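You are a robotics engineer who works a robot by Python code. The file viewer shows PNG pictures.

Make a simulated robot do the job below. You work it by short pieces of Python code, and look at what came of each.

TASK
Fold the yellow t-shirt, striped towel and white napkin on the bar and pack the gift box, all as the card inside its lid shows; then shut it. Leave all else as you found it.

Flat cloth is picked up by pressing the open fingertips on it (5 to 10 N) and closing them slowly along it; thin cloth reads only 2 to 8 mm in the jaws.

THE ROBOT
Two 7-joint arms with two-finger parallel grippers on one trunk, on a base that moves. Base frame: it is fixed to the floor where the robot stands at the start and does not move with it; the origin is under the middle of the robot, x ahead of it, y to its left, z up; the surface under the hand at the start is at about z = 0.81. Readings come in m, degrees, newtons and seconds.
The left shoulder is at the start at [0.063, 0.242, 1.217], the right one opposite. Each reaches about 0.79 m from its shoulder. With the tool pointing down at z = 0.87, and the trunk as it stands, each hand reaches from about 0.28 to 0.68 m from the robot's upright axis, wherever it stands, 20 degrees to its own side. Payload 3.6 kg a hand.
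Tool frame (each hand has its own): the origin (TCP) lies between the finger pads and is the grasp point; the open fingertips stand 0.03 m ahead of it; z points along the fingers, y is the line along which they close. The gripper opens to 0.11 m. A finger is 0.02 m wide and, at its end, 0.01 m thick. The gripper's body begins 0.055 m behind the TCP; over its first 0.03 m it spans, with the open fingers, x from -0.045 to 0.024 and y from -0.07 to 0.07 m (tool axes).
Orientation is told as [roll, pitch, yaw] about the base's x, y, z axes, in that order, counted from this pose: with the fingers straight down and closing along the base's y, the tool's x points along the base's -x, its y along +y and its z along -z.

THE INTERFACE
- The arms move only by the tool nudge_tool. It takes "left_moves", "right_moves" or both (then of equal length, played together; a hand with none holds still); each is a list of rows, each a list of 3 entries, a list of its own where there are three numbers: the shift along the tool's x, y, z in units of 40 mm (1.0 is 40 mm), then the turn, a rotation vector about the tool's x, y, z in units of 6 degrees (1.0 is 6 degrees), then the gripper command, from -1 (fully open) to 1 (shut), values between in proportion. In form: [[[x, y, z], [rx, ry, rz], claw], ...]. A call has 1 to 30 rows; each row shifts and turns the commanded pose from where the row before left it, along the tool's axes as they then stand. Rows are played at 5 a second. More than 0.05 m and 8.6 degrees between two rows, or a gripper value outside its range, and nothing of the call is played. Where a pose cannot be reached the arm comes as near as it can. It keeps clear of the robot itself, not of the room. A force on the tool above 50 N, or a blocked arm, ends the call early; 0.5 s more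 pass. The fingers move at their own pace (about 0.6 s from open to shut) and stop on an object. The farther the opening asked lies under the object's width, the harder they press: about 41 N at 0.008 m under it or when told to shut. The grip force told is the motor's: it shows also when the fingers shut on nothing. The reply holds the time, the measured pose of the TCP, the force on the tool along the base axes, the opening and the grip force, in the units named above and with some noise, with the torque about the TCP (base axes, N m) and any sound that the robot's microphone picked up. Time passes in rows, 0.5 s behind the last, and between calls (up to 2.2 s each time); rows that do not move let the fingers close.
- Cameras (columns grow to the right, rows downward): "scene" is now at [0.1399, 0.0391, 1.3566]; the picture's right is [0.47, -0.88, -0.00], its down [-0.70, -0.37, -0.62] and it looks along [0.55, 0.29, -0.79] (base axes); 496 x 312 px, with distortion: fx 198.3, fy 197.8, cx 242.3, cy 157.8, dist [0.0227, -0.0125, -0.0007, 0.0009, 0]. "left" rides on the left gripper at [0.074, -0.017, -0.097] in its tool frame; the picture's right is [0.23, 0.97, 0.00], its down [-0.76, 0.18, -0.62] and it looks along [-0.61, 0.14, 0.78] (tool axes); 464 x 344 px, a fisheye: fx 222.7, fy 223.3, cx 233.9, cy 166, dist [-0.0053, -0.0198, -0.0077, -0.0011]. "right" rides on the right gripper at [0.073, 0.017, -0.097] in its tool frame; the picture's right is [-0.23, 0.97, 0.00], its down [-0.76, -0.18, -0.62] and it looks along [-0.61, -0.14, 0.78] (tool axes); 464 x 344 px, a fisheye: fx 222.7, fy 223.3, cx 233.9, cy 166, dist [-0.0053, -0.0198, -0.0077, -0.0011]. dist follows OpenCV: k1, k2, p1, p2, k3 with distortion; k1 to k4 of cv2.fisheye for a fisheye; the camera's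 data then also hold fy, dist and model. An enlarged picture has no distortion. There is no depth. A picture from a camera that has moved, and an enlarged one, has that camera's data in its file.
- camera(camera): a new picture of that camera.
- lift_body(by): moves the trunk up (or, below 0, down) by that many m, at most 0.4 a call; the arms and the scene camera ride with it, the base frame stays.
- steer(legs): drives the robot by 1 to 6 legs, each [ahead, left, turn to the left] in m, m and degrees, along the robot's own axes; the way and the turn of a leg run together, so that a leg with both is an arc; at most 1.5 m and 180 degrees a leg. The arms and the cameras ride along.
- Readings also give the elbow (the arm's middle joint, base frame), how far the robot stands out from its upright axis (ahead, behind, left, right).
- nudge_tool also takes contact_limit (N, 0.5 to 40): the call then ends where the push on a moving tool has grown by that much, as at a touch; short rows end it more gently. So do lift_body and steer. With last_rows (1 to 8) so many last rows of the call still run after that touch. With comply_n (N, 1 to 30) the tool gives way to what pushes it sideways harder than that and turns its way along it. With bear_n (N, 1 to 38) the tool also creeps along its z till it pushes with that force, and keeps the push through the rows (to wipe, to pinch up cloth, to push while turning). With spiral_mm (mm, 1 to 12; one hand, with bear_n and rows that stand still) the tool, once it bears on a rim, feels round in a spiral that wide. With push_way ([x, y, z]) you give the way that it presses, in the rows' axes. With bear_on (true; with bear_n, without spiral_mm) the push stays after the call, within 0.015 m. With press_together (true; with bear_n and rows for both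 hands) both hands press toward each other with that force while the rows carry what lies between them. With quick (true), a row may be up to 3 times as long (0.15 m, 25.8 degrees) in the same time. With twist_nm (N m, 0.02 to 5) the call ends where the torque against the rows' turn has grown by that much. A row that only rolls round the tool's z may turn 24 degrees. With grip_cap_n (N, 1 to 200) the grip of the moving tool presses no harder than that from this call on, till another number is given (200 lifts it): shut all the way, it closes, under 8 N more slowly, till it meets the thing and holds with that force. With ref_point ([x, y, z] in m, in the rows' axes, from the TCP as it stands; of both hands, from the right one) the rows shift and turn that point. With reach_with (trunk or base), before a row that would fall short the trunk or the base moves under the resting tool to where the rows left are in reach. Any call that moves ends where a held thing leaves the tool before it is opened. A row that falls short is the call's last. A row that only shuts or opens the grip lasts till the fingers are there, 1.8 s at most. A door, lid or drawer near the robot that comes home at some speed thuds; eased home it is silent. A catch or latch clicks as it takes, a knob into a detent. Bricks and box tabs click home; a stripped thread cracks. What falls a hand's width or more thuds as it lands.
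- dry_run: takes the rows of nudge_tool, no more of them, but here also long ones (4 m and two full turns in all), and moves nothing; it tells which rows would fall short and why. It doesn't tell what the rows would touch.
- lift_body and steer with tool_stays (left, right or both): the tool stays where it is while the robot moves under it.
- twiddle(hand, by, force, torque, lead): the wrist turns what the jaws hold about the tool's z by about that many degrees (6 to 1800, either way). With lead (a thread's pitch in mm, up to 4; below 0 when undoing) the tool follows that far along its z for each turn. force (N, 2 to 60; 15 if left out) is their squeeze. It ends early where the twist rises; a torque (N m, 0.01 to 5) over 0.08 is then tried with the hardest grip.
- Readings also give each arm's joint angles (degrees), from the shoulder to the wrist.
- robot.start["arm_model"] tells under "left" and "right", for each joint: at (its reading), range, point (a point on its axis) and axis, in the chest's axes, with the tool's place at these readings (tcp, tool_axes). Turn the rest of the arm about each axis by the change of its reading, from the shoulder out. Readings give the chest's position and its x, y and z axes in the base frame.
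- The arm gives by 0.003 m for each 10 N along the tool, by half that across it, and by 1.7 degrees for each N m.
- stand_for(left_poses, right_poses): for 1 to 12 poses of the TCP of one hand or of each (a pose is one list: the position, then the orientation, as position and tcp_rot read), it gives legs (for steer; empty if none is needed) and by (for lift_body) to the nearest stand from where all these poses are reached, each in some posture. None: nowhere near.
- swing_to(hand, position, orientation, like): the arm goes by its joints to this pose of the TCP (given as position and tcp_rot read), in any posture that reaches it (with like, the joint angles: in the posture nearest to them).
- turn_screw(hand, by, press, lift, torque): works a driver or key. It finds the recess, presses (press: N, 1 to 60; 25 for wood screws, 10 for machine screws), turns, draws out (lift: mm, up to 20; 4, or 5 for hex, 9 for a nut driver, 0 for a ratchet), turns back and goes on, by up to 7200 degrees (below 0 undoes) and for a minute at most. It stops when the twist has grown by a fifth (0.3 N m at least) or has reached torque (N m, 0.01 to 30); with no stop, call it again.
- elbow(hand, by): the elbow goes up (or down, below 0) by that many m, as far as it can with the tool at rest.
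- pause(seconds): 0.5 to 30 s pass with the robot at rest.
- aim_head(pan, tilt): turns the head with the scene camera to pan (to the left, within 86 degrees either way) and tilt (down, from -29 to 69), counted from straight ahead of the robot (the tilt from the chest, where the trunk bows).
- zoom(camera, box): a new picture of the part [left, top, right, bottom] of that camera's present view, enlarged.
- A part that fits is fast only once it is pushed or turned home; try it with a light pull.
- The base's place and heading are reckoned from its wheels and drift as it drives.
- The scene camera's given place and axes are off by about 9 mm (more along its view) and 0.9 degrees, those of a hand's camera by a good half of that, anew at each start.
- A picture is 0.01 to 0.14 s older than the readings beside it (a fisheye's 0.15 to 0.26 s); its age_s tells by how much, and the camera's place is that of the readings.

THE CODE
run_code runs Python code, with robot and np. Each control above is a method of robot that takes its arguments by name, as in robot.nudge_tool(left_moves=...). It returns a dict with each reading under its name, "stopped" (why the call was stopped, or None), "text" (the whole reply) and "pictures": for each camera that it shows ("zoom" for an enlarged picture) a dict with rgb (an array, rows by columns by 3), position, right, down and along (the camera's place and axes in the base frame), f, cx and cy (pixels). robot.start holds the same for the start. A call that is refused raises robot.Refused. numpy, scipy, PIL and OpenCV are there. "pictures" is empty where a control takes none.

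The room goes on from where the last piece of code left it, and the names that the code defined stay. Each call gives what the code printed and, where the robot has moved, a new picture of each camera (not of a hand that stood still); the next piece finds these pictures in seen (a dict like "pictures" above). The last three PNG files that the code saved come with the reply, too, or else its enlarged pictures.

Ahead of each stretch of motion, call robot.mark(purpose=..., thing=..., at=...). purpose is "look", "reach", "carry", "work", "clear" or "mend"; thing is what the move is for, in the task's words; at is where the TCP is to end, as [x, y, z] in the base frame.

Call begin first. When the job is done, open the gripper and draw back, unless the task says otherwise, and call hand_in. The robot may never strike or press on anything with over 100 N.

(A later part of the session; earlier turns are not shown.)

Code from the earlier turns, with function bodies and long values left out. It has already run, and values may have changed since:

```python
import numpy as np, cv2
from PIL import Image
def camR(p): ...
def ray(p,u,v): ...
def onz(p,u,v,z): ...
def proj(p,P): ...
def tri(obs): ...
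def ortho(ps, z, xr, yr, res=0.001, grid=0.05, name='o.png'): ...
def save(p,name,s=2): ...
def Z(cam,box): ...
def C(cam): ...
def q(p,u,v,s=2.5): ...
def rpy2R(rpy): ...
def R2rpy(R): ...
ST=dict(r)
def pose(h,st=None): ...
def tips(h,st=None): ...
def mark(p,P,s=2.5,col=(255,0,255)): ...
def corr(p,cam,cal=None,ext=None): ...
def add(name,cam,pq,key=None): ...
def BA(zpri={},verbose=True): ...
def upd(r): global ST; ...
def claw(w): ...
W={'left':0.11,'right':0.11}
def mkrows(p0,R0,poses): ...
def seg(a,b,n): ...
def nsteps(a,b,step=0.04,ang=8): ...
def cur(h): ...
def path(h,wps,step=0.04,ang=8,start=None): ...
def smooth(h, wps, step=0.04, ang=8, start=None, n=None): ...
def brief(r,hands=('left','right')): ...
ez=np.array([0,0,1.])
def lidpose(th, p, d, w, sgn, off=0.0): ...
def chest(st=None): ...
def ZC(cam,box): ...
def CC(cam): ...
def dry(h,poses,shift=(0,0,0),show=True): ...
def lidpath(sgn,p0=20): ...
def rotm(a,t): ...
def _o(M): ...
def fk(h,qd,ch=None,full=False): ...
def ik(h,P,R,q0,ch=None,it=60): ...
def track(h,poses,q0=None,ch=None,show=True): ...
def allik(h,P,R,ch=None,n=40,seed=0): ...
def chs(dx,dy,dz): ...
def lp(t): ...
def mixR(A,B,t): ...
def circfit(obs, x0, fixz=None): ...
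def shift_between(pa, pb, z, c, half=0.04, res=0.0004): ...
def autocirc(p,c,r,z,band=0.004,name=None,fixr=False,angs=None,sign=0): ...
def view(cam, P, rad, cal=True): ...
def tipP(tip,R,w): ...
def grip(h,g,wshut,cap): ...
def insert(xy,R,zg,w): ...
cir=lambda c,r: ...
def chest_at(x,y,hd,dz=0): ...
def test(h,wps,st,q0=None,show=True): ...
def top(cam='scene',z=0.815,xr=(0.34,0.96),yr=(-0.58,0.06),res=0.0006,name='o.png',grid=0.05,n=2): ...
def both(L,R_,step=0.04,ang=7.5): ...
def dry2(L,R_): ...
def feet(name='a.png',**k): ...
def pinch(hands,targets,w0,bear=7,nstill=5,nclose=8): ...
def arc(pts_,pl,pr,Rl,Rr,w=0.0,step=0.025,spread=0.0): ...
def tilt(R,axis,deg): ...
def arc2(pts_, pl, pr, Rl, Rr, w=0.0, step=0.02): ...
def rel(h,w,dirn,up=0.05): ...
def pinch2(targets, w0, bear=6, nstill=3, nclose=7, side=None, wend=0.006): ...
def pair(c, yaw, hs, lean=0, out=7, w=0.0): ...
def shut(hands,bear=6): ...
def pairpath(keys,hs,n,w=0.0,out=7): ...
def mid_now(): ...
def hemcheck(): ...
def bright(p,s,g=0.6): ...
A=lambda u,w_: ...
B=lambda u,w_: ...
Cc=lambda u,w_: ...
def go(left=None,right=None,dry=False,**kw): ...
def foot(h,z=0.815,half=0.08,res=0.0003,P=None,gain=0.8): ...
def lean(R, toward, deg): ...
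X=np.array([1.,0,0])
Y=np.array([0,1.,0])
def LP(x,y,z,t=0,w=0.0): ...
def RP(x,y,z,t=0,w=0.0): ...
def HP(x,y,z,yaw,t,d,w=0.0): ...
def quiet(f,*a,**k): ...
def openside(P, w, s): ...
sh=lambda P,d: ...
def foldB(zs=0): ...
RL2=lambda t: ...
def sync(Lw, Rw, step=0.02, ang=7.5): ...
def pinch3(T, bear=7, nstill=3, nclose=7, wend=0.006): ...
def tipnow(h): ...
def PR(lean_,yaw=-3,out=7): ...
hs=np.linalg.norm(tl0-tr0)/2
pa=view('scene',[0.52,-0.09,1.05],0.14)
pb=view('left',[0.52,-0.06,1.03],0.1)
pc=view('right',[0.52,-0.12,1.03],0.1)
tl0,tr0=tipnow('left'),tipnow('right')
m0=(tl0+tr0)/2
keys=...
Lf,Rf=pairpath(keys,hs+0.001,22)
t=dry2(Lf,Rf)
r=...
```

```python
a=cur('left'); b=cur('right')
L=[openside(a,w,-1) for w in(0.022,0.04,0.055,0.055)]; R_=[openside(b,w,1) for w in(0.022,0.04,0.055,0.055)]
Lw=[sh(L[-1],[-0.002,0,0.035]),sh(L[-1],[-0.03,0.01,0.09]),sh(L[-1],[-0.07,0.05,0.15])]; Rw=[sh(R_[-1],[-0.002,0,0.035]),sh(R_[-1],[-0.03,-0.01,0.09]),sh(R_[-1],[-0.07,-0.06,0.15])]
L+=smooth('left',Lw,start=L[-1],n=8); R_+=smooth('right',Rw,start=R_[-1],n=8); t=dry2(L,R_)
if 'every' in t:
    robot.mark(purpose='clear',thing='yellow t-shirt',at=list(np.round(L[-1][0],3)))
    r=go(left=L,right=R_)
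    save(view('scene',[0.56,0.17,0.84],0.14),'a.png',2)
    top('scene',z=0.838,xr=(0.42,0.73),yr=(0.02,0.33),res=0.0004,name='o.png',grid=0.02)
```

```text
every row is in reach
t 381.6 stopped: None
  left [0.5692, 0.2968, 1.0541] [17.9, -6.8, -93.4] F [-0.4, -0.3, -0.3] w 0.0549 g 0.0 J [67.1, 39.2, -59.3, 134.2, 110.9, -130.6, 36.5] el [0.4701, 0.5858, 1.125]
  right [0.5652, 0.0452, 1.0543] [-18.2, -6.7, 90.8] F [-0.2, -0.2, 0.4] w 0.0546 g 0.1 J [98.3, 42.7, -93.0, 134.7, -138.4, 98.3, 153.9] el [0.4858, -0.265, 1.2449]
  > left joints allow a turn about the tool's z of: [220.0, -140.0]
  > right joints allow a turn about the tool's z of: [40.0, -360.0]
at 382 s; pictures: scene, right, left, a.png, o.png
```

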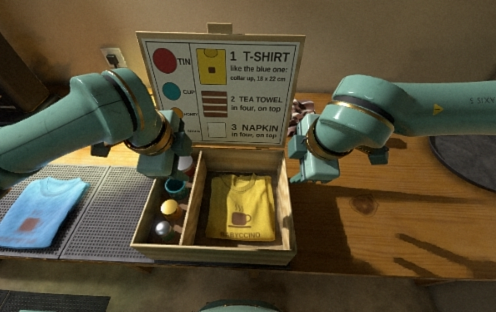

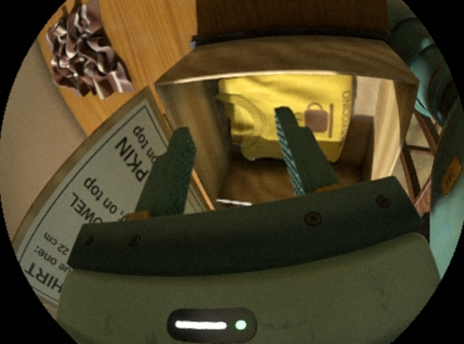

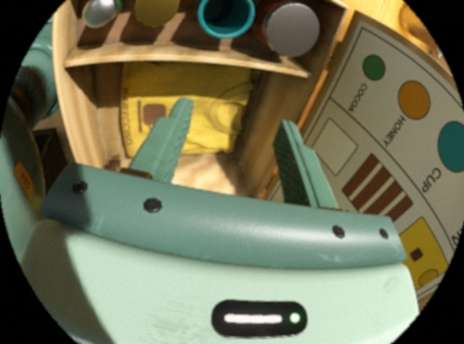

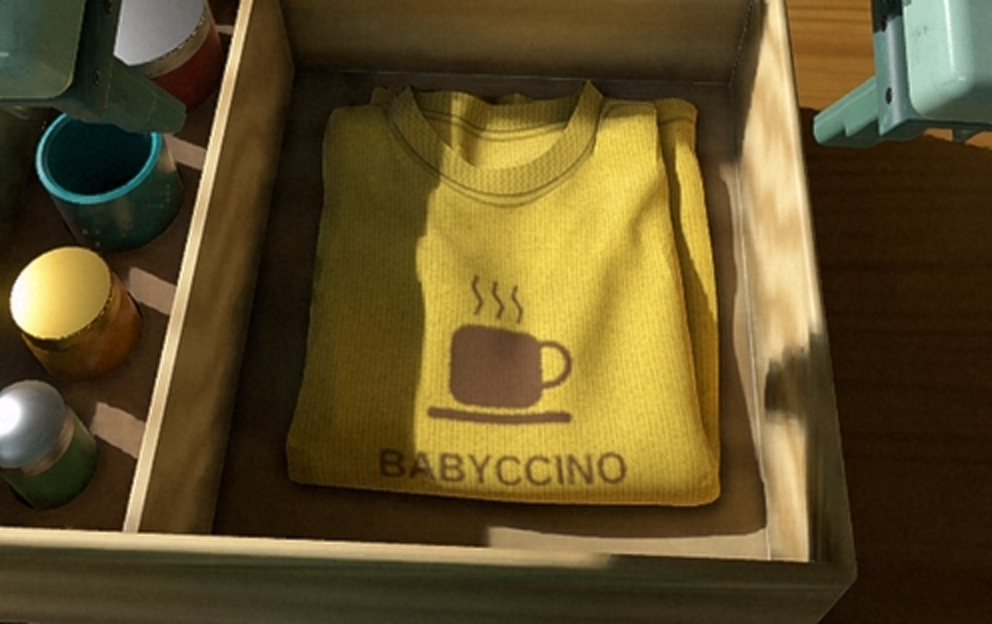

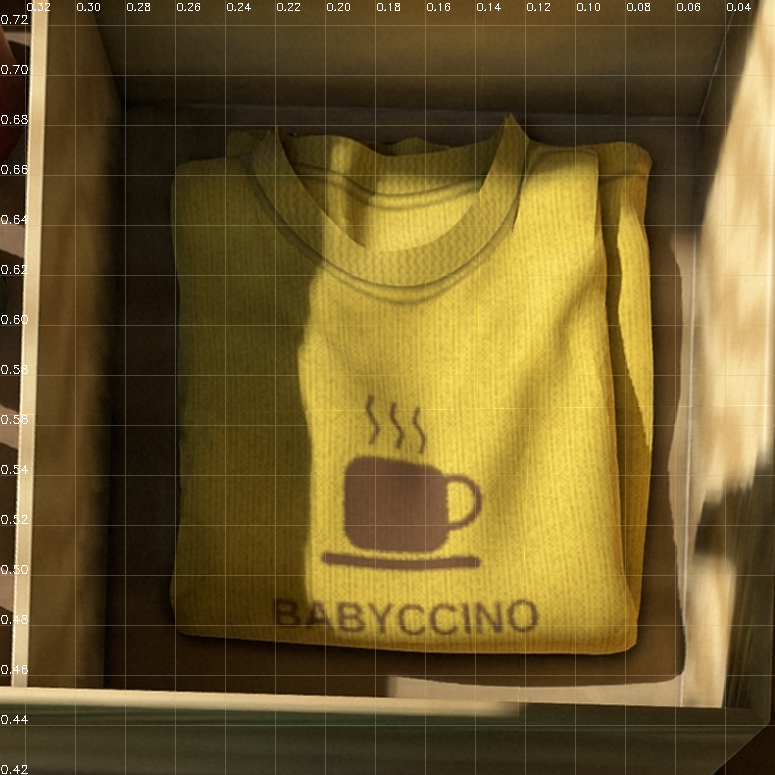

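```python
print(ST['stands out'],ST['trunk travel left (down, up)'])
top('right',z=0.82,xr=(0.80,1.15),yr=(-0.25,0.18),name='o.png',grid=0.05)
for bx,by in [(0.182,-0.02),(0.182,0.03),(0.21,0.0),(0.21,-0.06)]:
  for yaw,t_ in [(180,25),(180,35),(150,30)]:
    s=np.array([bx-0.182,by-0.167,0])
    Rw=[sh(HP(.70,-.16,.95,(90+yaw)/2,t_*.7,X,0.03),-s),sh(HP(.86,-.13,.87,yaw,t_,X,0.03),-s),sh(HP(.88,-.125,.812,yaw,t_,X,0.03),-s)]
    print(bx,by,yaw,t_,dry('right',smooth('right',Rw,0.04),show=False)[:130])
```

```text
[0.44, 0.32, 0.49, 0.49] [-0.352, 0.411]
0.182 -0.02 180 25 right hand would fall short: row 14 (row 14: the arm is stretched; short by 0.009 m and 0.0 degrees; the last pose is in reach wit
0.182 -0.02 180 35 every row is in reach
0.182 -0.02 150 30 every row is in reach
0.182 0.03 180 25 every row is in reach
0.182 0.03 180 35 every row is in reach
0.182 0.03 150 30 every row is in reach
0.21 0.0 180 25 every row is in reach
0.21 0.0 180 35 every row is in reach
0.21 0.0 150 30 every row is in reach
0.21 -0.06 180 25 every row is in reach
0.21 -0.06 180 35 every row is in reach
0.21 -0.06 150 30 every row is in reach
at 382 s; pictures: scene, o.png
```

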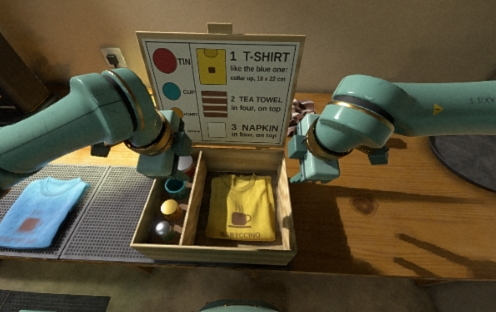

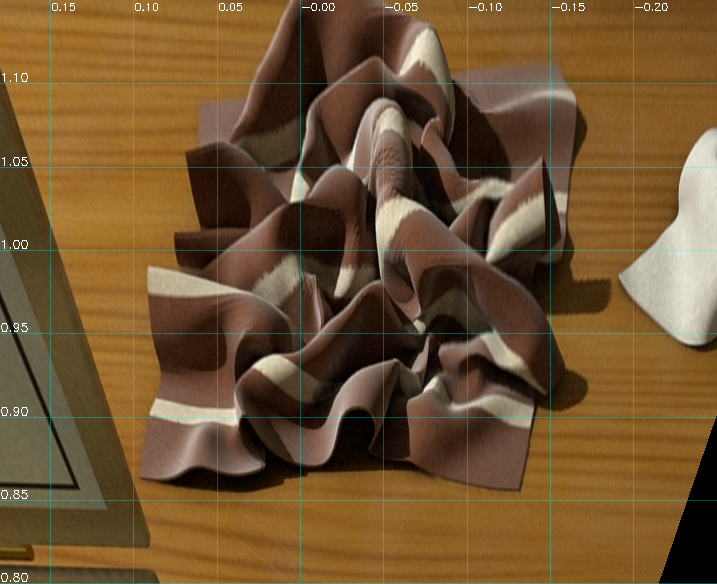

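```python
robot.mark(purpose='reach',thing='striped towel',at=[0.865,-0.118,0.84])
r=upd(robot.steer(legs=[[0.012,-0.20,0]])); print(ST['robot x, y, heading'],r['stopped'])
top('scene',z=0.815,xr=(0.80,1.15),yr=(-0.45,0.10),name='o.png',grid=0.05)
Rt1=lean(lean(rpy2R([0,0,177]),X,30),Y,3)
Rw=[HP(.70,-.15,.97,130,22,X,0.04),tipP([.872,-.119,.868],Rt1,0.032)]
R_=smooth('right',Rw,0.035); t=dry('right',R_+[tipP([.881,-.119,.812],Rt1,0.032)])
if 'every' in t:
    r=go(right=R_); Image.fromarray(cv2.resize(foot('right',z=0.813),(800,800))).save('a.png')
```

```text
[0.1884, -0.0294, -0.2] None
every row is in reach
t 386.3 stopped: None
  right [0.857, -0.1218, 0.8937] [-5.0, 29.8, 175.1] F [-0.9, -0.7, 1.2] w 0.0315 g 0.1 J [85.7, 8.9, -110.4, 53.0, -125.6, 52.9, 49.6] el [0.5519, -0.2961, 1.171]
  > right joints allow a turn about the tool's z of: [140.0, -230.0]
at 386 s; pictures: scene, right, left, o.png, a.png
```

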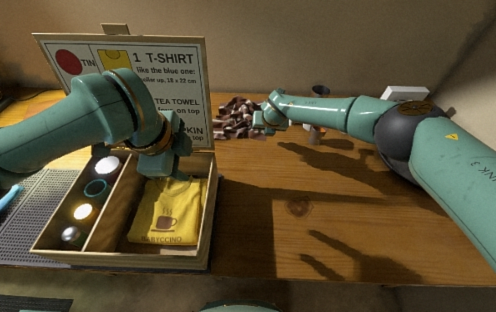

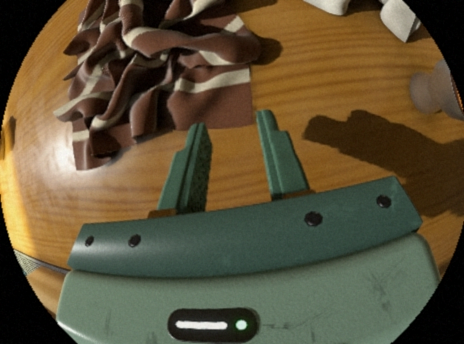

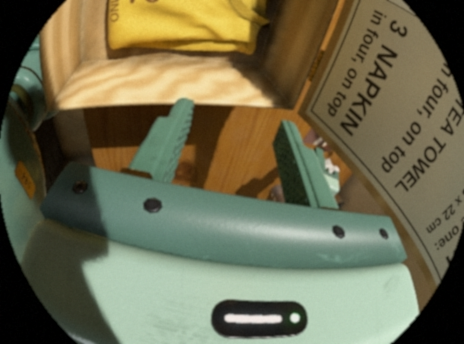

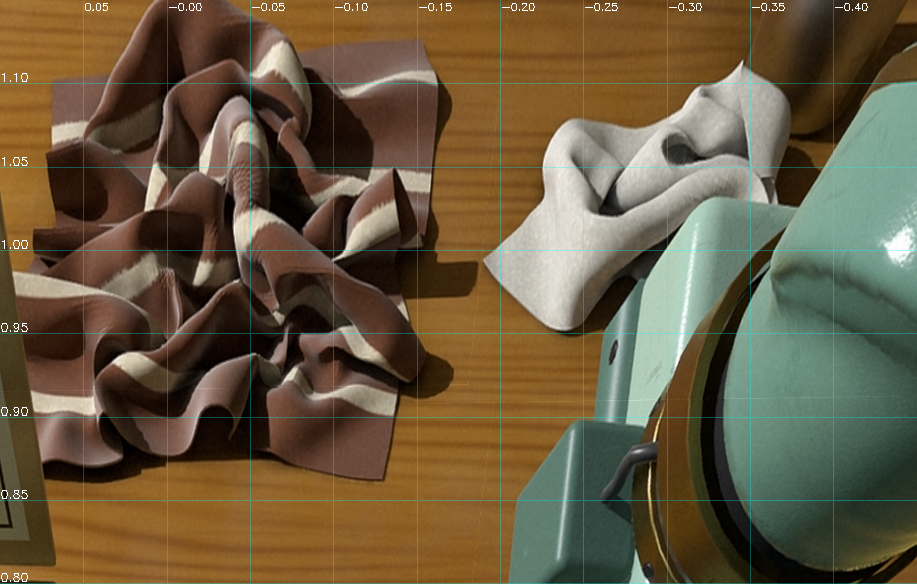

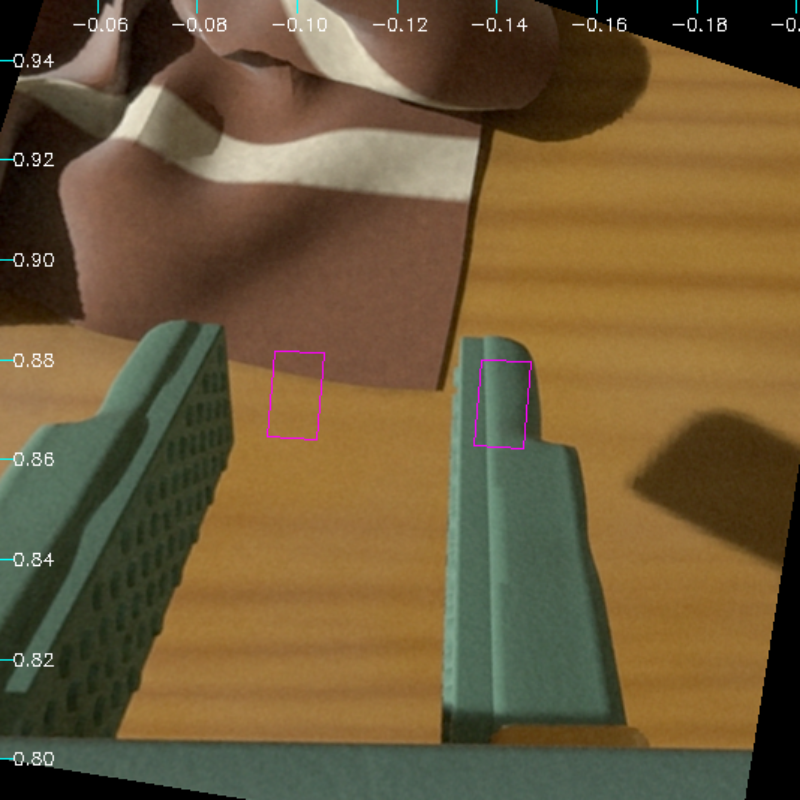

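```python
def pinch3(T,bear=7,nstill=3,nclose=7,wend=0.004,way=False):
    # T[h]=(tip xyz,R,opening,side)
    go(**{h:[tipP(v[0],v[1],v[2])] for h,v in T.items()},quiet=True); rows={}
    for h,(tp,R,w0,s) in T.items():
        dw=(w0-wend)/nclose
        rows[h+'_moves']=[[[0,0,0],[0,0,0],claw(w0)]]*nstill+[[[0,s*dw/2/0.04,0],[0,0,0],claw(w0-dw*(i+1))] for i in range(nclose)]+[[[0,0,0],[0,0,0],1.0]]*2
    if way: rows['push_way']=[float(x) for x in R.T@-ez]
    r=upd(robot.nudge_tool(**rows,bear_n=bear))
    for h in T: W[h]=0.0
    brief(r,list(T)); return r
Rt1=lean(lean(rpy2R([0,0,177]),X,33),Y,3)
R_=smooth('right',[tipP([.893,-.118,.84],Rt1,0.032),tipP([.896,-.118,.826],Rt1,0.032)],0.02); t=dry('right',R_+[tipP([.896,-.104,.812],Rt1,0.032)])
if 'every' in t:
    robot.mark(purpose='reach',thing='striped towel',at=[0.88,-0.118,0.842])
    go(right=R_,quiet=True)
    r=pinch3(dict(right=([.896,-.118,.821],Rt1,0.032,-1)),bear=6,way=True); print(r['stopped'])
    if r['stopped']: shut(['right'])
    b=cur('right'); r=go(right=[b]+seg(b,sh(b,[-0.025,-0.005,0.03]),3))
    save(view('right',tipnow('right'),0.05),'a.png',1.5)
```

```text
every row is in reach
t 390.4 stopped: None
  right [0.8804, -0.1059, 0.8441] [-5.3, 33.0, 174.4] F [-0.9, -1.2, 5.9] w 0.0021 g 26.5 J [74.8, -6.1, -105.5, 20.6, -118.9, 42.8, 35.8] el [0.5301, -0.213, 1.1189]
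  > right joints allow a turn about the tool's z of: [150.0, -210.0]
None
t 391.7 stopped: None
  right [0.8558, -0.1109, 0.873] [-5.2, 32.7, 174.4] F [-0.5, -0.3, 1.2] w 0.0021 g 26.8 J [83.3, 6.5, -112.1, 51.0, -130.7, 49.8, 56.7] el [0.5491, -0.2829, 1.158]
  > right joints allow a turn about the tool's z of: [130.0, -240.0]
at 392 s; pictures: scene, right, a.png
```

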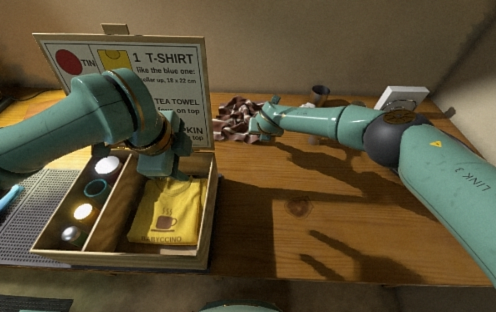

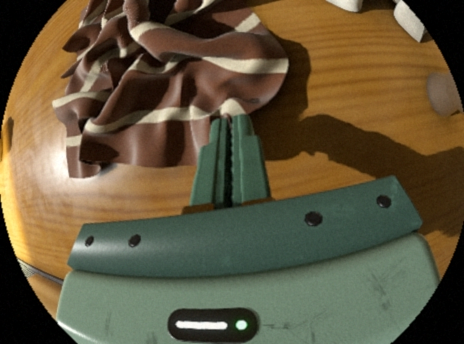

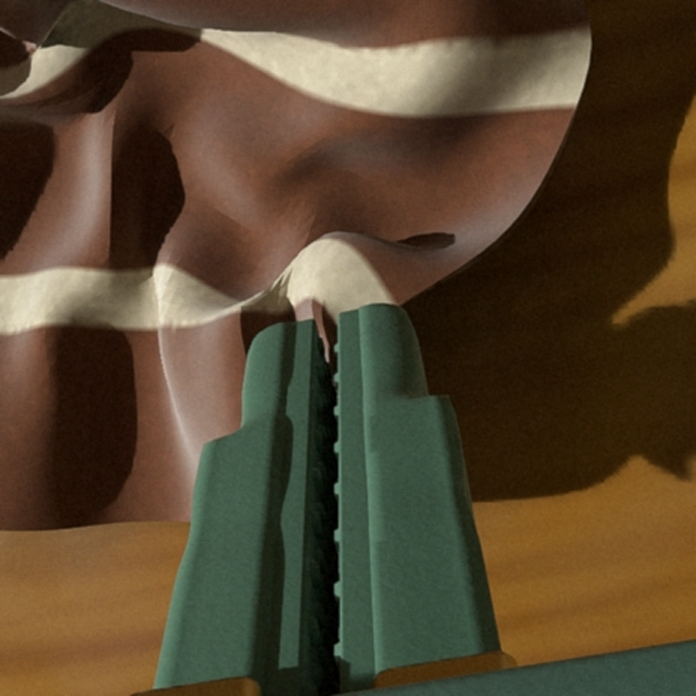

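```python
Rw=[HP(.75,-.13,.885,175,25,X),HP(.60,-.15,.885,175,15,X),HP(.49,-.17,.875,175,8,X)]
R_=smooth('right',Rw,0.03); t=dry('right',R_)
if 'every' in t:
    robot.mark(purpose='carry',thing='striped towel',at=[0.49,-0.43,0.9])
    r=go(right=R_)
    top('scene',z=0.815,xr=(0.40,1.15),yr=(-0.50,0.12),res=0.0008,name='o.png',grid=0.05)
```

```text
every row is in reach
t 395.0 stopped: None
  right [0.4847, -0.1702, 0.9036] [-0.9, 8.0, 175.0] F [0.1, 0.2, 0.6] w 0.0021 g 26.0 J [95.3, 33.0, -125.0, 137.0, -149.8, 82.9, 93.7] el [0.5211, -0.4249, 1.216]
  > right joints allow a turn about the tool's z of: [100.0, -290.0]
at 395 s; pictures: scene, right, o.png
```

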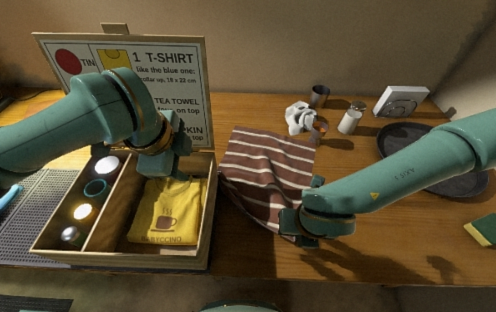

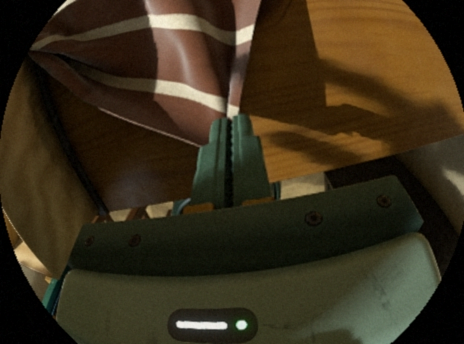

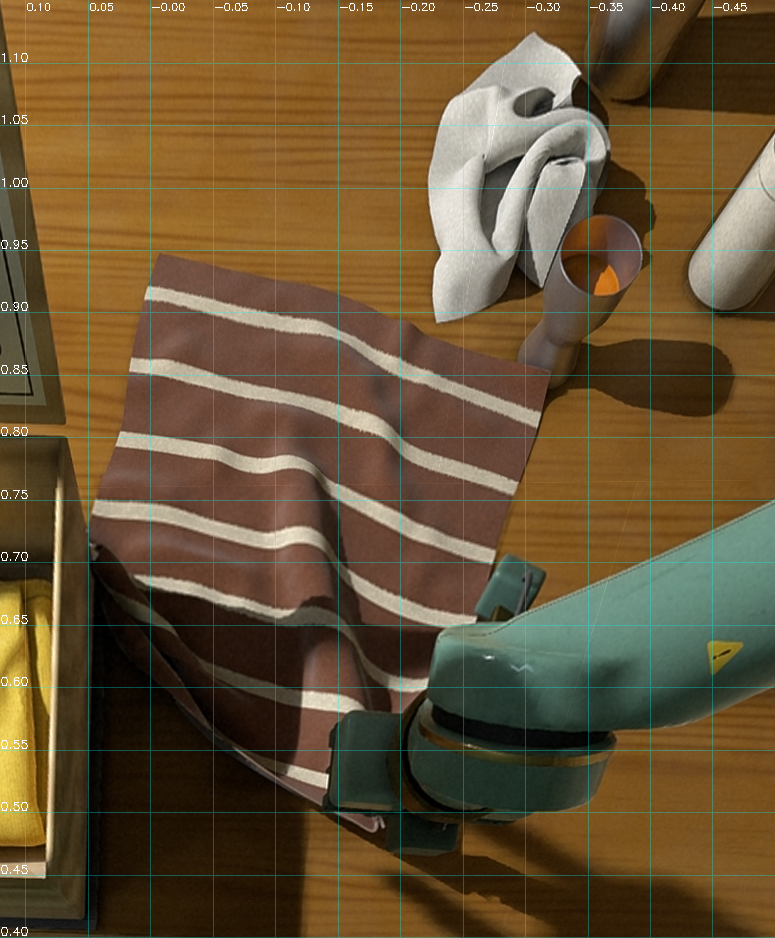

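```python
save(view('scene',[0.87,-0.31,0.85],0.09),'a.png',2); save(view('left',[0.71,0.04,0.83],0.08),'b.png',1.5); save(view('right',[0.70,0.03,0.83],0.09),'c.png',1.5)
```

```text
at 395 s; pictures: a.png, b.png, c.png
```

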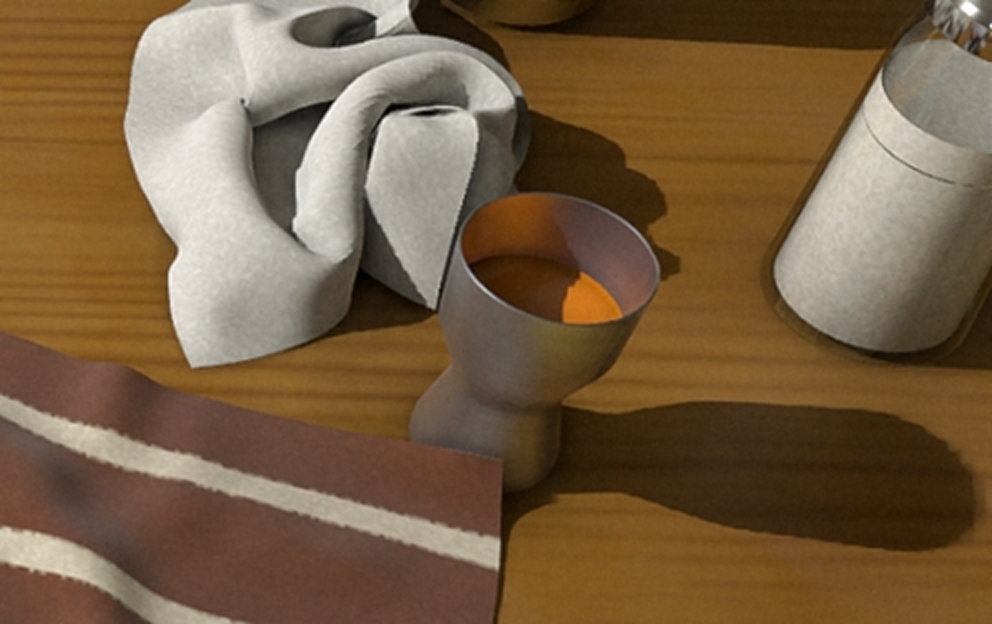

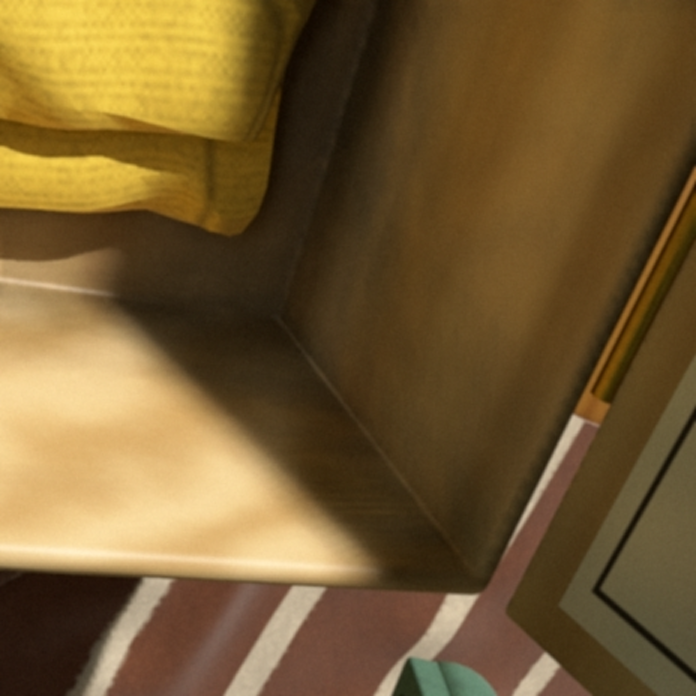

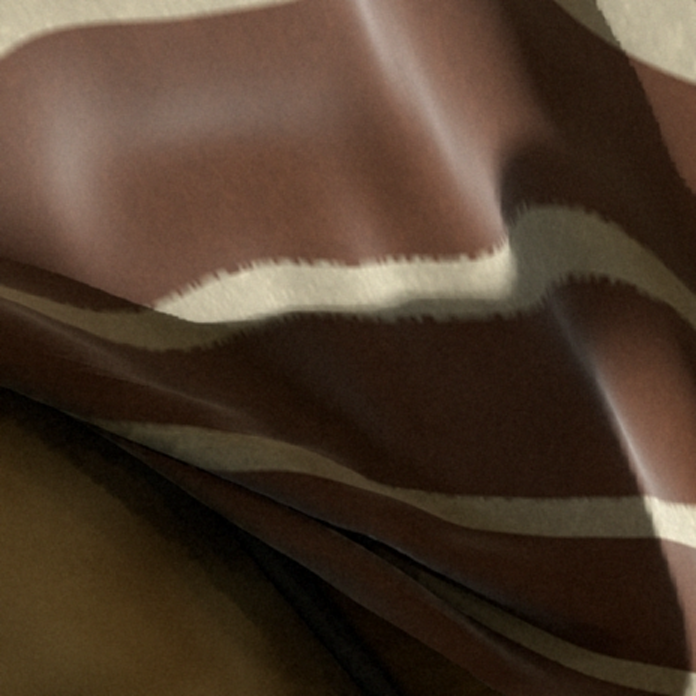

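```python
R_=smooth('right',[HP(.475,-.19,.95,175,8,X),HP(.47,-.21,1.03,175,8,X)],0.025); t=dry('right',R_)
if 'every' in t:
    robot.mark(purpose='carry',thing='striped towel',at=[0.47,-0.44,1.05])
    r=go(right=R_)
    r=upd(robot.steer(legs=[[0,-0.23,0]])); print(ST['robot x, y, heading'],r['stopped'],pose('right')[0],pose('left')[0])
    top('scene',z=0.815,xr=(0.40,1.15),yr=(-0.55,0.07),res=0.0008,name='o.png',grid=0.05)
```

```text
right hand would fall short: row 3, 4, 5, 6, 7 (row 3: joint 4 at its end (1 is at the shoulder); short by 0.021 m and 0.0 degrees; the last pose is in reach with the trunk moved by 0.15 m; with reach_with the robot looks for a place from which the rows are in reach)
at 395 s; pictures: scene
```

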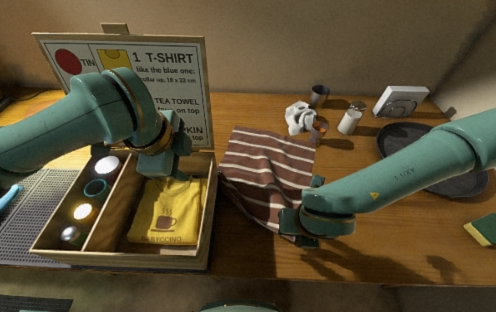

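```python
R_=smooth('right',[HP(.475,-.17,.95,175,-5,X),HP(.465,-.17,1.02,175,-15,X)],0.025); t=dry('right',R_)
if 'every' in t:
    robot.mark(purpose='carry',thing='striped towel',at=[0.47,-0.42,1.05])
    r=go(right=R_)
    r=upd(robot.steer(legs=[[0,-0.25,0]])); print(ST['robot x, y, heading'],r['stopped'],pose('right')[0],pose('left')[0])
    top('scene',z=0.815,xr=(0.40,1.15),yr=(-0.55,0.07),res=0.0008,name='o.png',grid=0.05)
```

```text
every row is in reach
t 397.3 stopped: None
  right [0.4728, -0.1693, 1.0489] [1.3, -15.0, 174.7] F [1.1, 0.5, 0.0] w 0.0021 g 26.7 J [111.3, 39.4, -107.0, 133.0, -98.0, 91.8, 65.5] el [0.4978, -0.4509, 1.2971]
  > right joints allow a turn about the tool's z of: [110.0, -230.0]
[0.1915, -0.284, -0.1] None [ 0.473  -0.4184  1.0488] [ 0.5789 -0.1517  1.054 ]
at 400 s; pictures: scene, right, left, o.png
```

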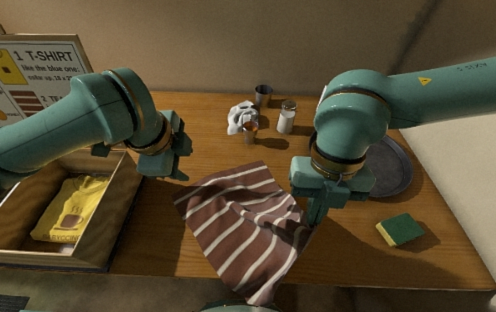

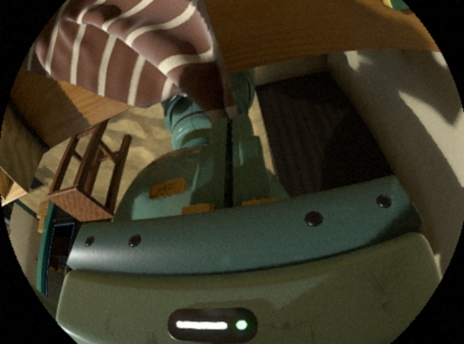

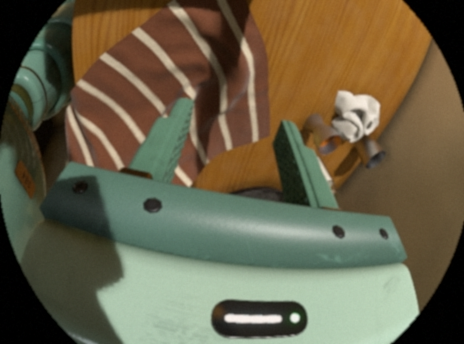

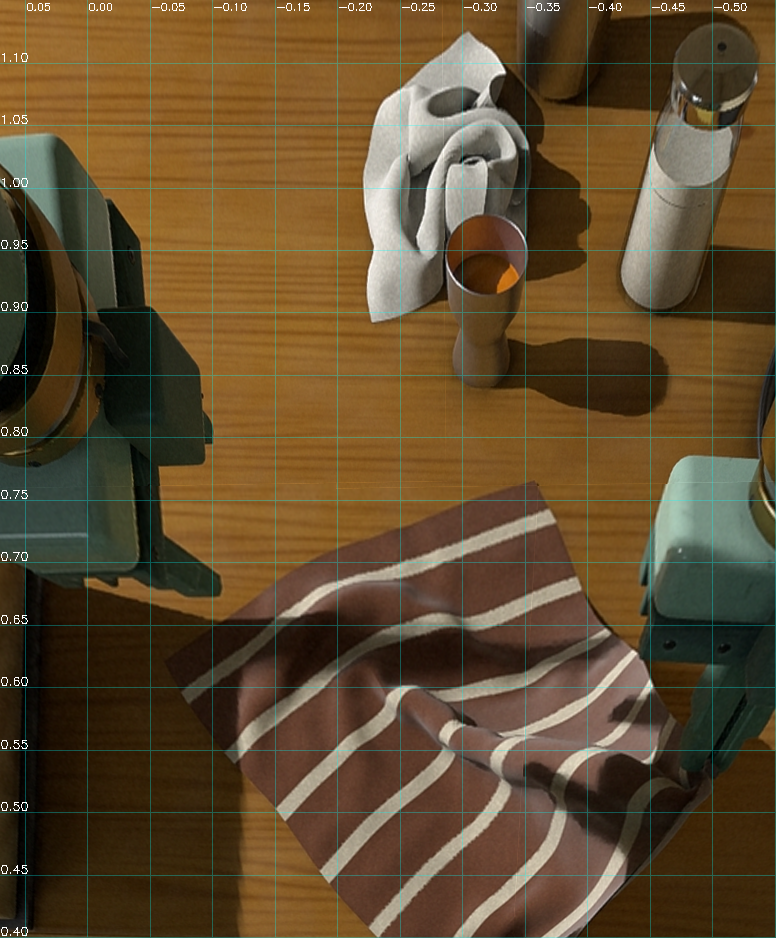

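```python
ed=np.array([0.92,0.39]); nin=np.array([-0.39,0.92])
for ln in (10,15,20,25):
    Rt2=lean(lean(rpy2R([0,0,-157]),ed,ln),nin,3)
    Lw=[HP(.66,-.24,.96,-125,18,X,0.04),tipP([.745,-.35,.866],Rt2,0.032)]
    L=smooth('left',Lw,0.03); t=dry('left',L+[tipP([.754,-.35,.81],Rt2,0.032),tipP([.75,-.337,.81],Rt2,0.032)])
    if 'every' in t: break
print(ln)
if 'every' in t:
    robot.mark(purpose='reach',thing='striped towel',at=[0.745,-0.353,0.842])
    r=go(left=L); Image.fromarray(cv2.resize(foot('left',z=0.813),(800,800))).save('a.png')
```

```text
left hand would fall short: row 12, 13 (row 12: joint 2 at its end (1 is at the shoulder); short by 0.038 m and 0.0 degrees; the last pose is in reach with the trunk moved by -0.1 m; with reach_with the robot looks for a place from which the rows are in reach)
left hand would fall short: row 12 (row 12: joint 2 at its end (1 is at the shoulder); short by 0.02 m and 0.0 degrees; another posture of the arm reaches the last pose; with reach_with the robot looks for a place from which the rows are in reach)
left hand would fall short: row 12 (row 12: joint 2 at its end (1 is at the shoulder); short by 0.01 m and 0.0 degrees; another posture of the arm reaches the last pose; with reach_with the robot looks for a place from which the rows are in reach)
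every row is in reach
25
t 403.8 stopped: None
  left [0.7335, -0.3575, 0.893] [-3.6, 25.1, -158.4] F [-0.1, -0.4, 0.2] w 0.0318 g 0.1 J [67.2, -16.9, -76.6, 46.6, 63.0, -105.2, -61.5] el [0.5041, -0.1589, 1.1019]
  > left joints allow a turn about the tool's z of: [110.0, -190.0]
at 404 s; pictures: scene, left, a.png
```

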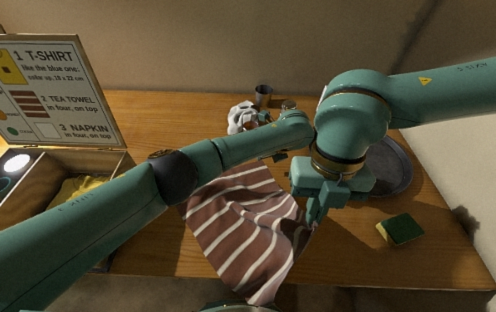

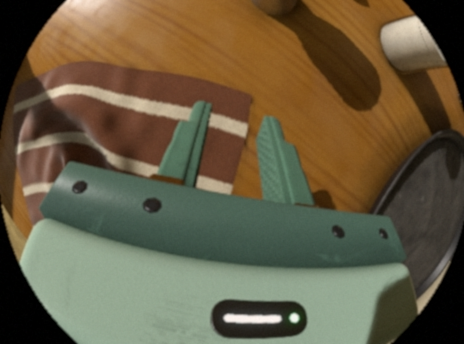

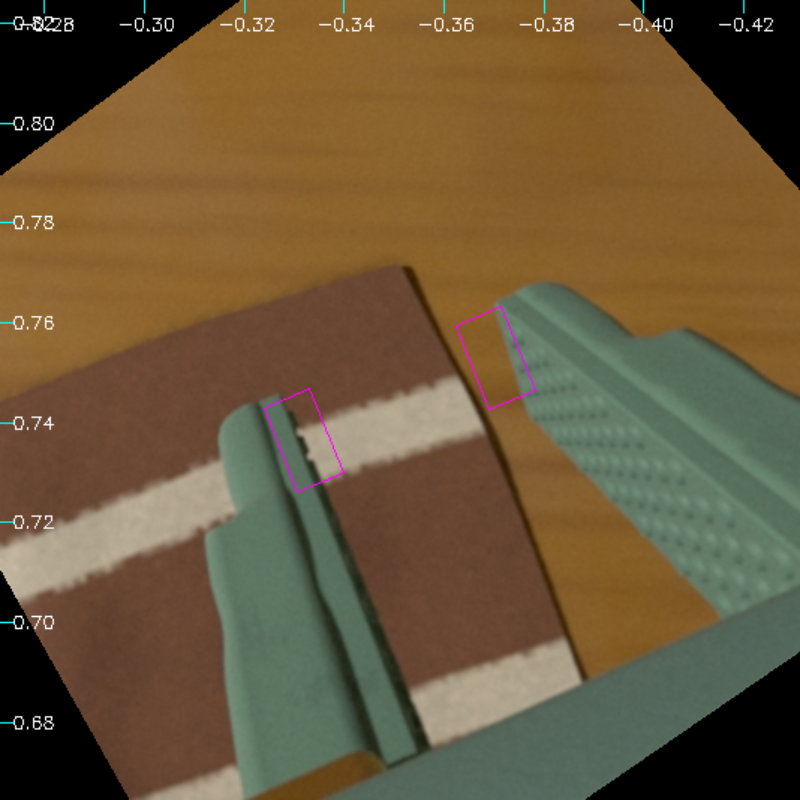

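```python
L=smooth('left',[tipP([.757,-.344,.84],Rt2,0.032),tipP([.760,-.3425,.825],Rt2,0.032)],0.02); t=dry('left',L+[tipP([.755,-.33,.812],Rt2,0.032)])
if 'every' in t:
    go(left=L,quiet=True)
    r=pinch3(dict(left=([.760,-.3425,.819],Rt2,0.032,-1)),bear=6,way=True); print(r['stopped'])
    if r['stopped']: shut(['left'])
    a=cur('left'); r=go(left=[a]+seg(a,sh(a,[-0.02,0.01,0.035]),3))
    save(view('left',tipnow('left'),0.05),'a.png',1.5); print(tipnow('left'),tipnow('right'))
```

```text
every row is in reach
t 412.7 stopped: None
  left [0.7434, -0.3373, 0.8392] [-3.1, 25.1, -158.7] F [0.4, -2.1, 6.0] w 0.0 g 1.0 J [64.1, -16.8, -79.5, 38.5, 56.9, -91.8, -69.0] el [0.4959, -0.159, 1.0871]
  > left joints allow a turn about the tool's z of: [100.0, -230.0]
None
t 414.0 stopped: None
  left [0.723, -0.3254, 0.8723] [-3.2, 25.0, -158.6] F [-0.4, -0.4, 0.1] w 0.0 g 0.0 J [62.8, -8.8, -76.3, 58.4, 61.8, -107.8, -58.7] el [0.505, -0.117, 1.076]
  > left joints allow a turn about the tool's z of: [120.0, -180.0]
[ 0.7342 -0.3192  0.8452] [ 0.4652 -0.4196  1.0199]
at 414 s; pictures: scene, left, a.png
```

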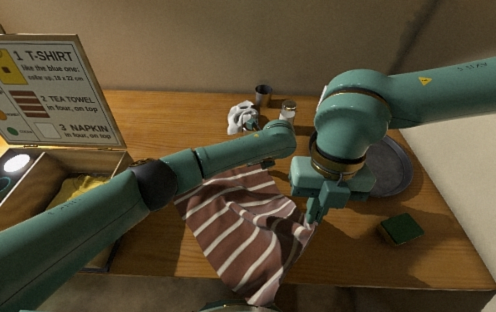

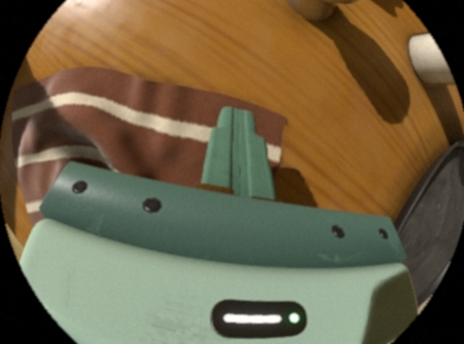

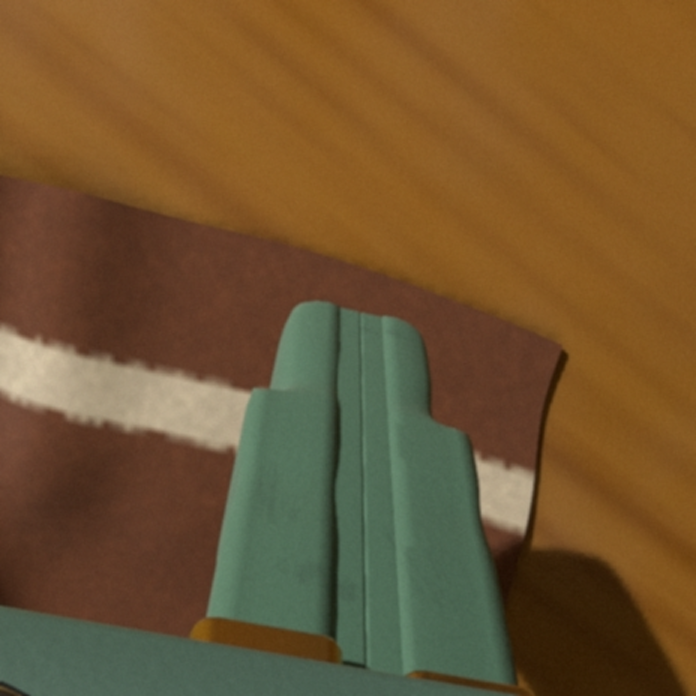

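```python
Image.fromarray(cv2.resize(foot('left',z=0.813),(800,800))).save('a.png')
```

```text
at 415 s; pictures: a.png
```

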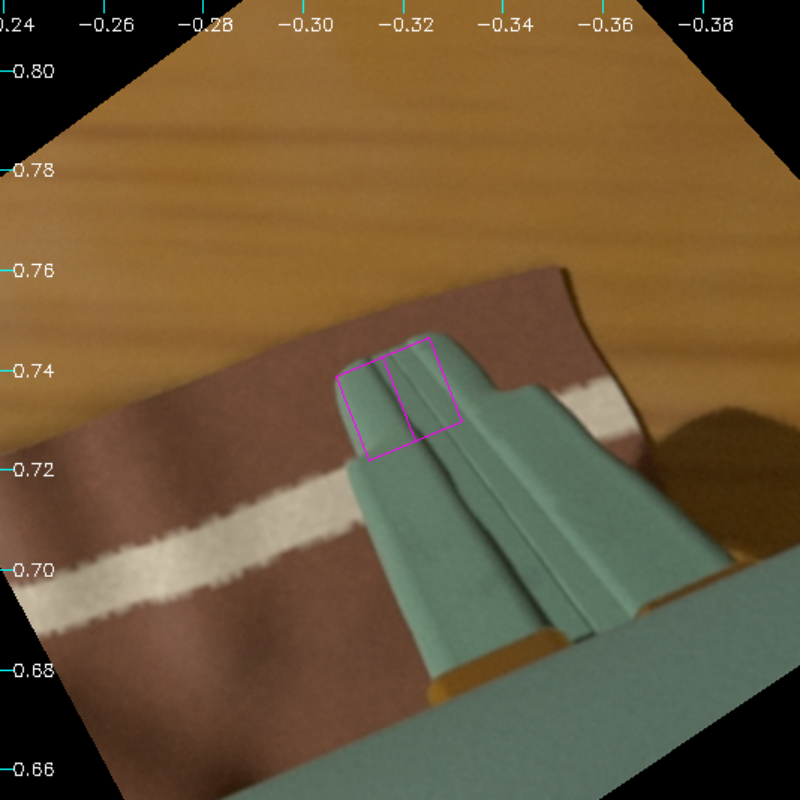

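```python
ed=np.array([0.9,0.44]); nin=np.array([-0.44,0.9])
for ln in (12,16,20,25):
    Rt2=lean(rpy2R([0,0,-155]),ed,ln)
    L=smooth('left',[tipP([.735,-.335,.84],Rt2,0.03),tipP([.735,-.338,.824],Rt2,0.035)],0.012); t=dry('left',L+[tipP([.733,-.338,.811],Rt2,0.035)])
    if 'every' in t: break
print(ln)
if 'every' in t:
    robot.mark(purpose='mend',thing='striped towel',at=[0.727,-0.342,0.842])
    go(left=L,quiet=True)
    r=pinch3(dict(left=([.735,-.338,.818],Rt2,0.035,0)),bear=7,way=True); print(r['stopped'])
    if r['stopped']: shut(['left'])
    save(view('left',tipnow('left'),0.05),'a.png',1.5); print(tipnow('left'),tipnow('right'))
```

```text
every row is in reach
12
t 421.0 stopped: None
  left [0.729, -0.3412, 0.8393] [0.2, 11.8, -155.0] F [-0.3, -0.8, 6.9] w 0.0021 g 41.3 J [63.6, -15.4, -70.6, 38.5, 65.8, -94.1, -73.4] el [0.5001, -0.15, 1.0869]
  > left joints allow a turn about the tool's z of: [100.0, -250.0]
None
[ 0.7346 -0.3387  0.8099] [ 0.4651 -0.4196  1.0198]
at 421 s; pictures: scene, left, a.png
```

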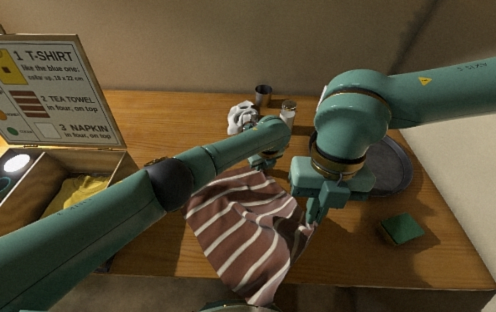

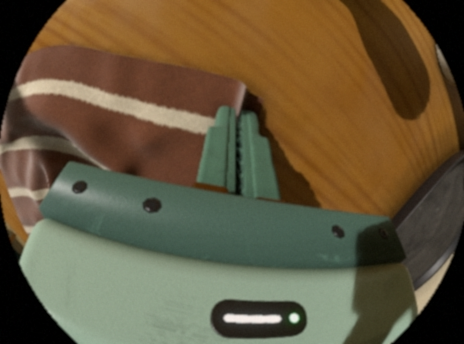

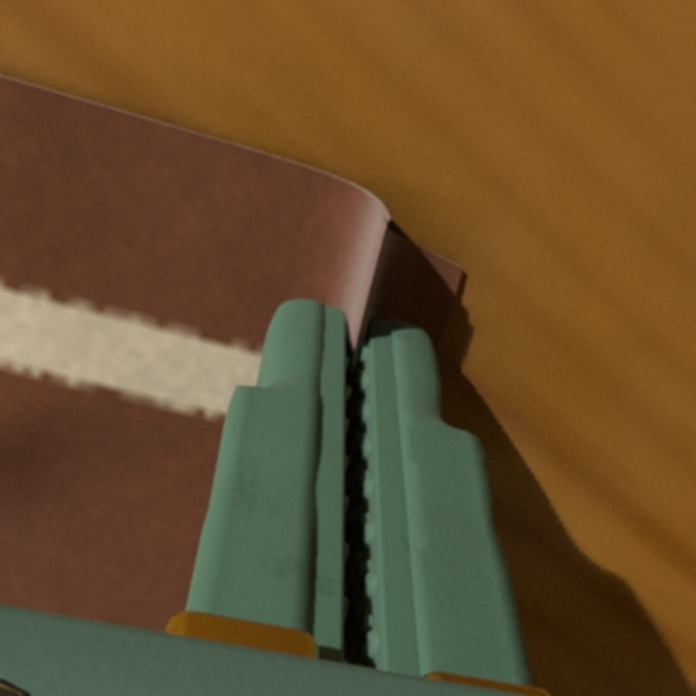

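```python
yl,yr=-0.088,-0.466
def TL(x,z,t,y=None,yaw=-92): return HP(x,yl if y is None else y,z,yaw,t,X)
def TR(x,z,t,y=None,yaw=-92): return HP(x,yr if y is None else y,z,yaw,t,X)
Lw1=[HP(.71,-.30,.90,-145,12,ed),HP(.62,-.18,1.05,-115,8,X),TL(.50,1.15,-5)]
Rw1=[HP(.465,-.43,1.04,190,-15,X),HP(.47,-.455,1.10,230,-15,X),TR(.50,1.15,-10)]
L1,R1=sync(Lw1,Rw1,0.03); print(len(L1)); dry2(L1,R1)
print(np.round([np.linalg.norm(a[0]+a[1][:,2]*.03-b[0]-b[1][:,2]*.03) for a,b in zip(L1,R1)],3))
for x0,t0 in[(0.47,-15),(0.46,-20)]:
  for te in (20,15,10):
    ks=[(x0,1.13,t0),(.56,1.07,-8),(.67,.99,5),(.75,.925,15),(.68,.94,15),(.60,.905,te),(.54,.825,te)]
    L2=smooth('left',[TL(*k) for k in ks],0.05,start=L1[-1],n=16); R2=smooth('right',[TR(*k) for k in ks],0.05,start=R1[-1],n=16)
    print(x0,te); go(left=L1[1::2]+[L1[-1]]+L2,right=R1[1::2]+[R1[-1]]+R2,dry=True)
```

```text
18
every row is in reach
[0.338 0.326 0.316 0.309 0.303 0.3   0.3   0.301 0.304 0.309 0.314 0.32  0.326 0.334 0.342 0.352 0.364 0.378]
0.47 20
right hand would fall short: row 26 (row 26: joint 3, 5 at its end (1 is at the shoulder); short by 0.022 m and 0.0 degrees; another posture of the arm reaches the last pose; with reach_with the robot looks for a place from which the rows are in reach)
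0.47 15
every row is in reach
0.47 10
every row is in reach
0.46 20
left hand would fall short: row 12 (row 12: joint 5 at its end (1 is at the shoulder); short by 0.009 m and 5.0 degrees; another posture of the arm reaches the last pose; with reach_with the robot looks for a place from which the rows are in reach)
right hand would fall short: row 26 (row 26: joint 3, 5 at its end (1 is at the shoulder); short by 0.022 m and 0.0 degrees; another posture of the arm reaches the last pose; with reach_with the robot looks for a place from which the rows are in reach)
0.46 15
left hand would fall short: row 12 (row 12: joint 5 at its end (1 is at the shoulder); short by 0.005 m and 4.0 degrees; another posture of the arm reaches the last pose; with reach_with the robot looks for a place from which the rows are in reach)
0.46 10
left hand would fall short: row 12 (row 12: joint 5 at its end (1 is at the shoulder); short by 0.005 m and 4.0 degrees; another posture of the arm reaches the last pose; with reach_with the robot looks for a place from which the rows are in reach)
at 421 s; pictures: scene
```

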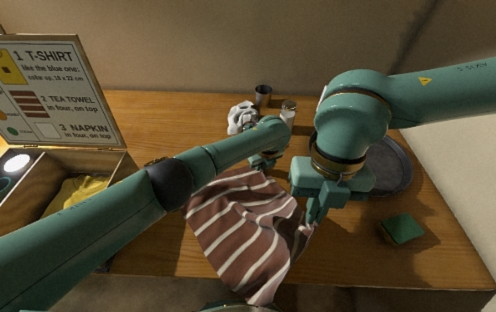

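```python
robot.mark(purpose='work',thing='striped towel',at=[0.50,-0.088,1.18])
r=go(left=L1,right=R1)
save(view('scene',[0.5,-0.28,1.0],0.25),'a.png',2); save(view('left',[0.5,-0.12,1.05],0.1),'b.png',1.2); save(view('right',[0.5,-0.466,1.12],0.07),'c.png',1.2)
```

```text
t 425.4 stopped: None
  left [0.5043, -0.0881, 1.1787] [-5.1, -0.2, -91.9] F [-0.1, -0.1, -0.1] w 0.0021 g 41.0 J [111.5, 51.4, -78.5, 129.8, 163.8, -127.9, 36.4] el [0.4538, 0.1851, 1.3002]
  right [0.5043, -0.4654, 1.1794] [-9.8, -0.7, -92.0] F [0.6, 0.5, 0.1] w 0.0018 g 25.8 J [131.1, 48.0, -102.4, 126.5, -89.5, 110.6, -48.3] el [0.4389, -0.7381, 1.3629]
  > left joints allow a turn about the tool's z of: [210.0, -190.0]
  > right joints allow a turn about the tool's z of: [220.0, -120.0]
at 426 s; pictures: scene, right, left, a.png, b.png, c.png
```

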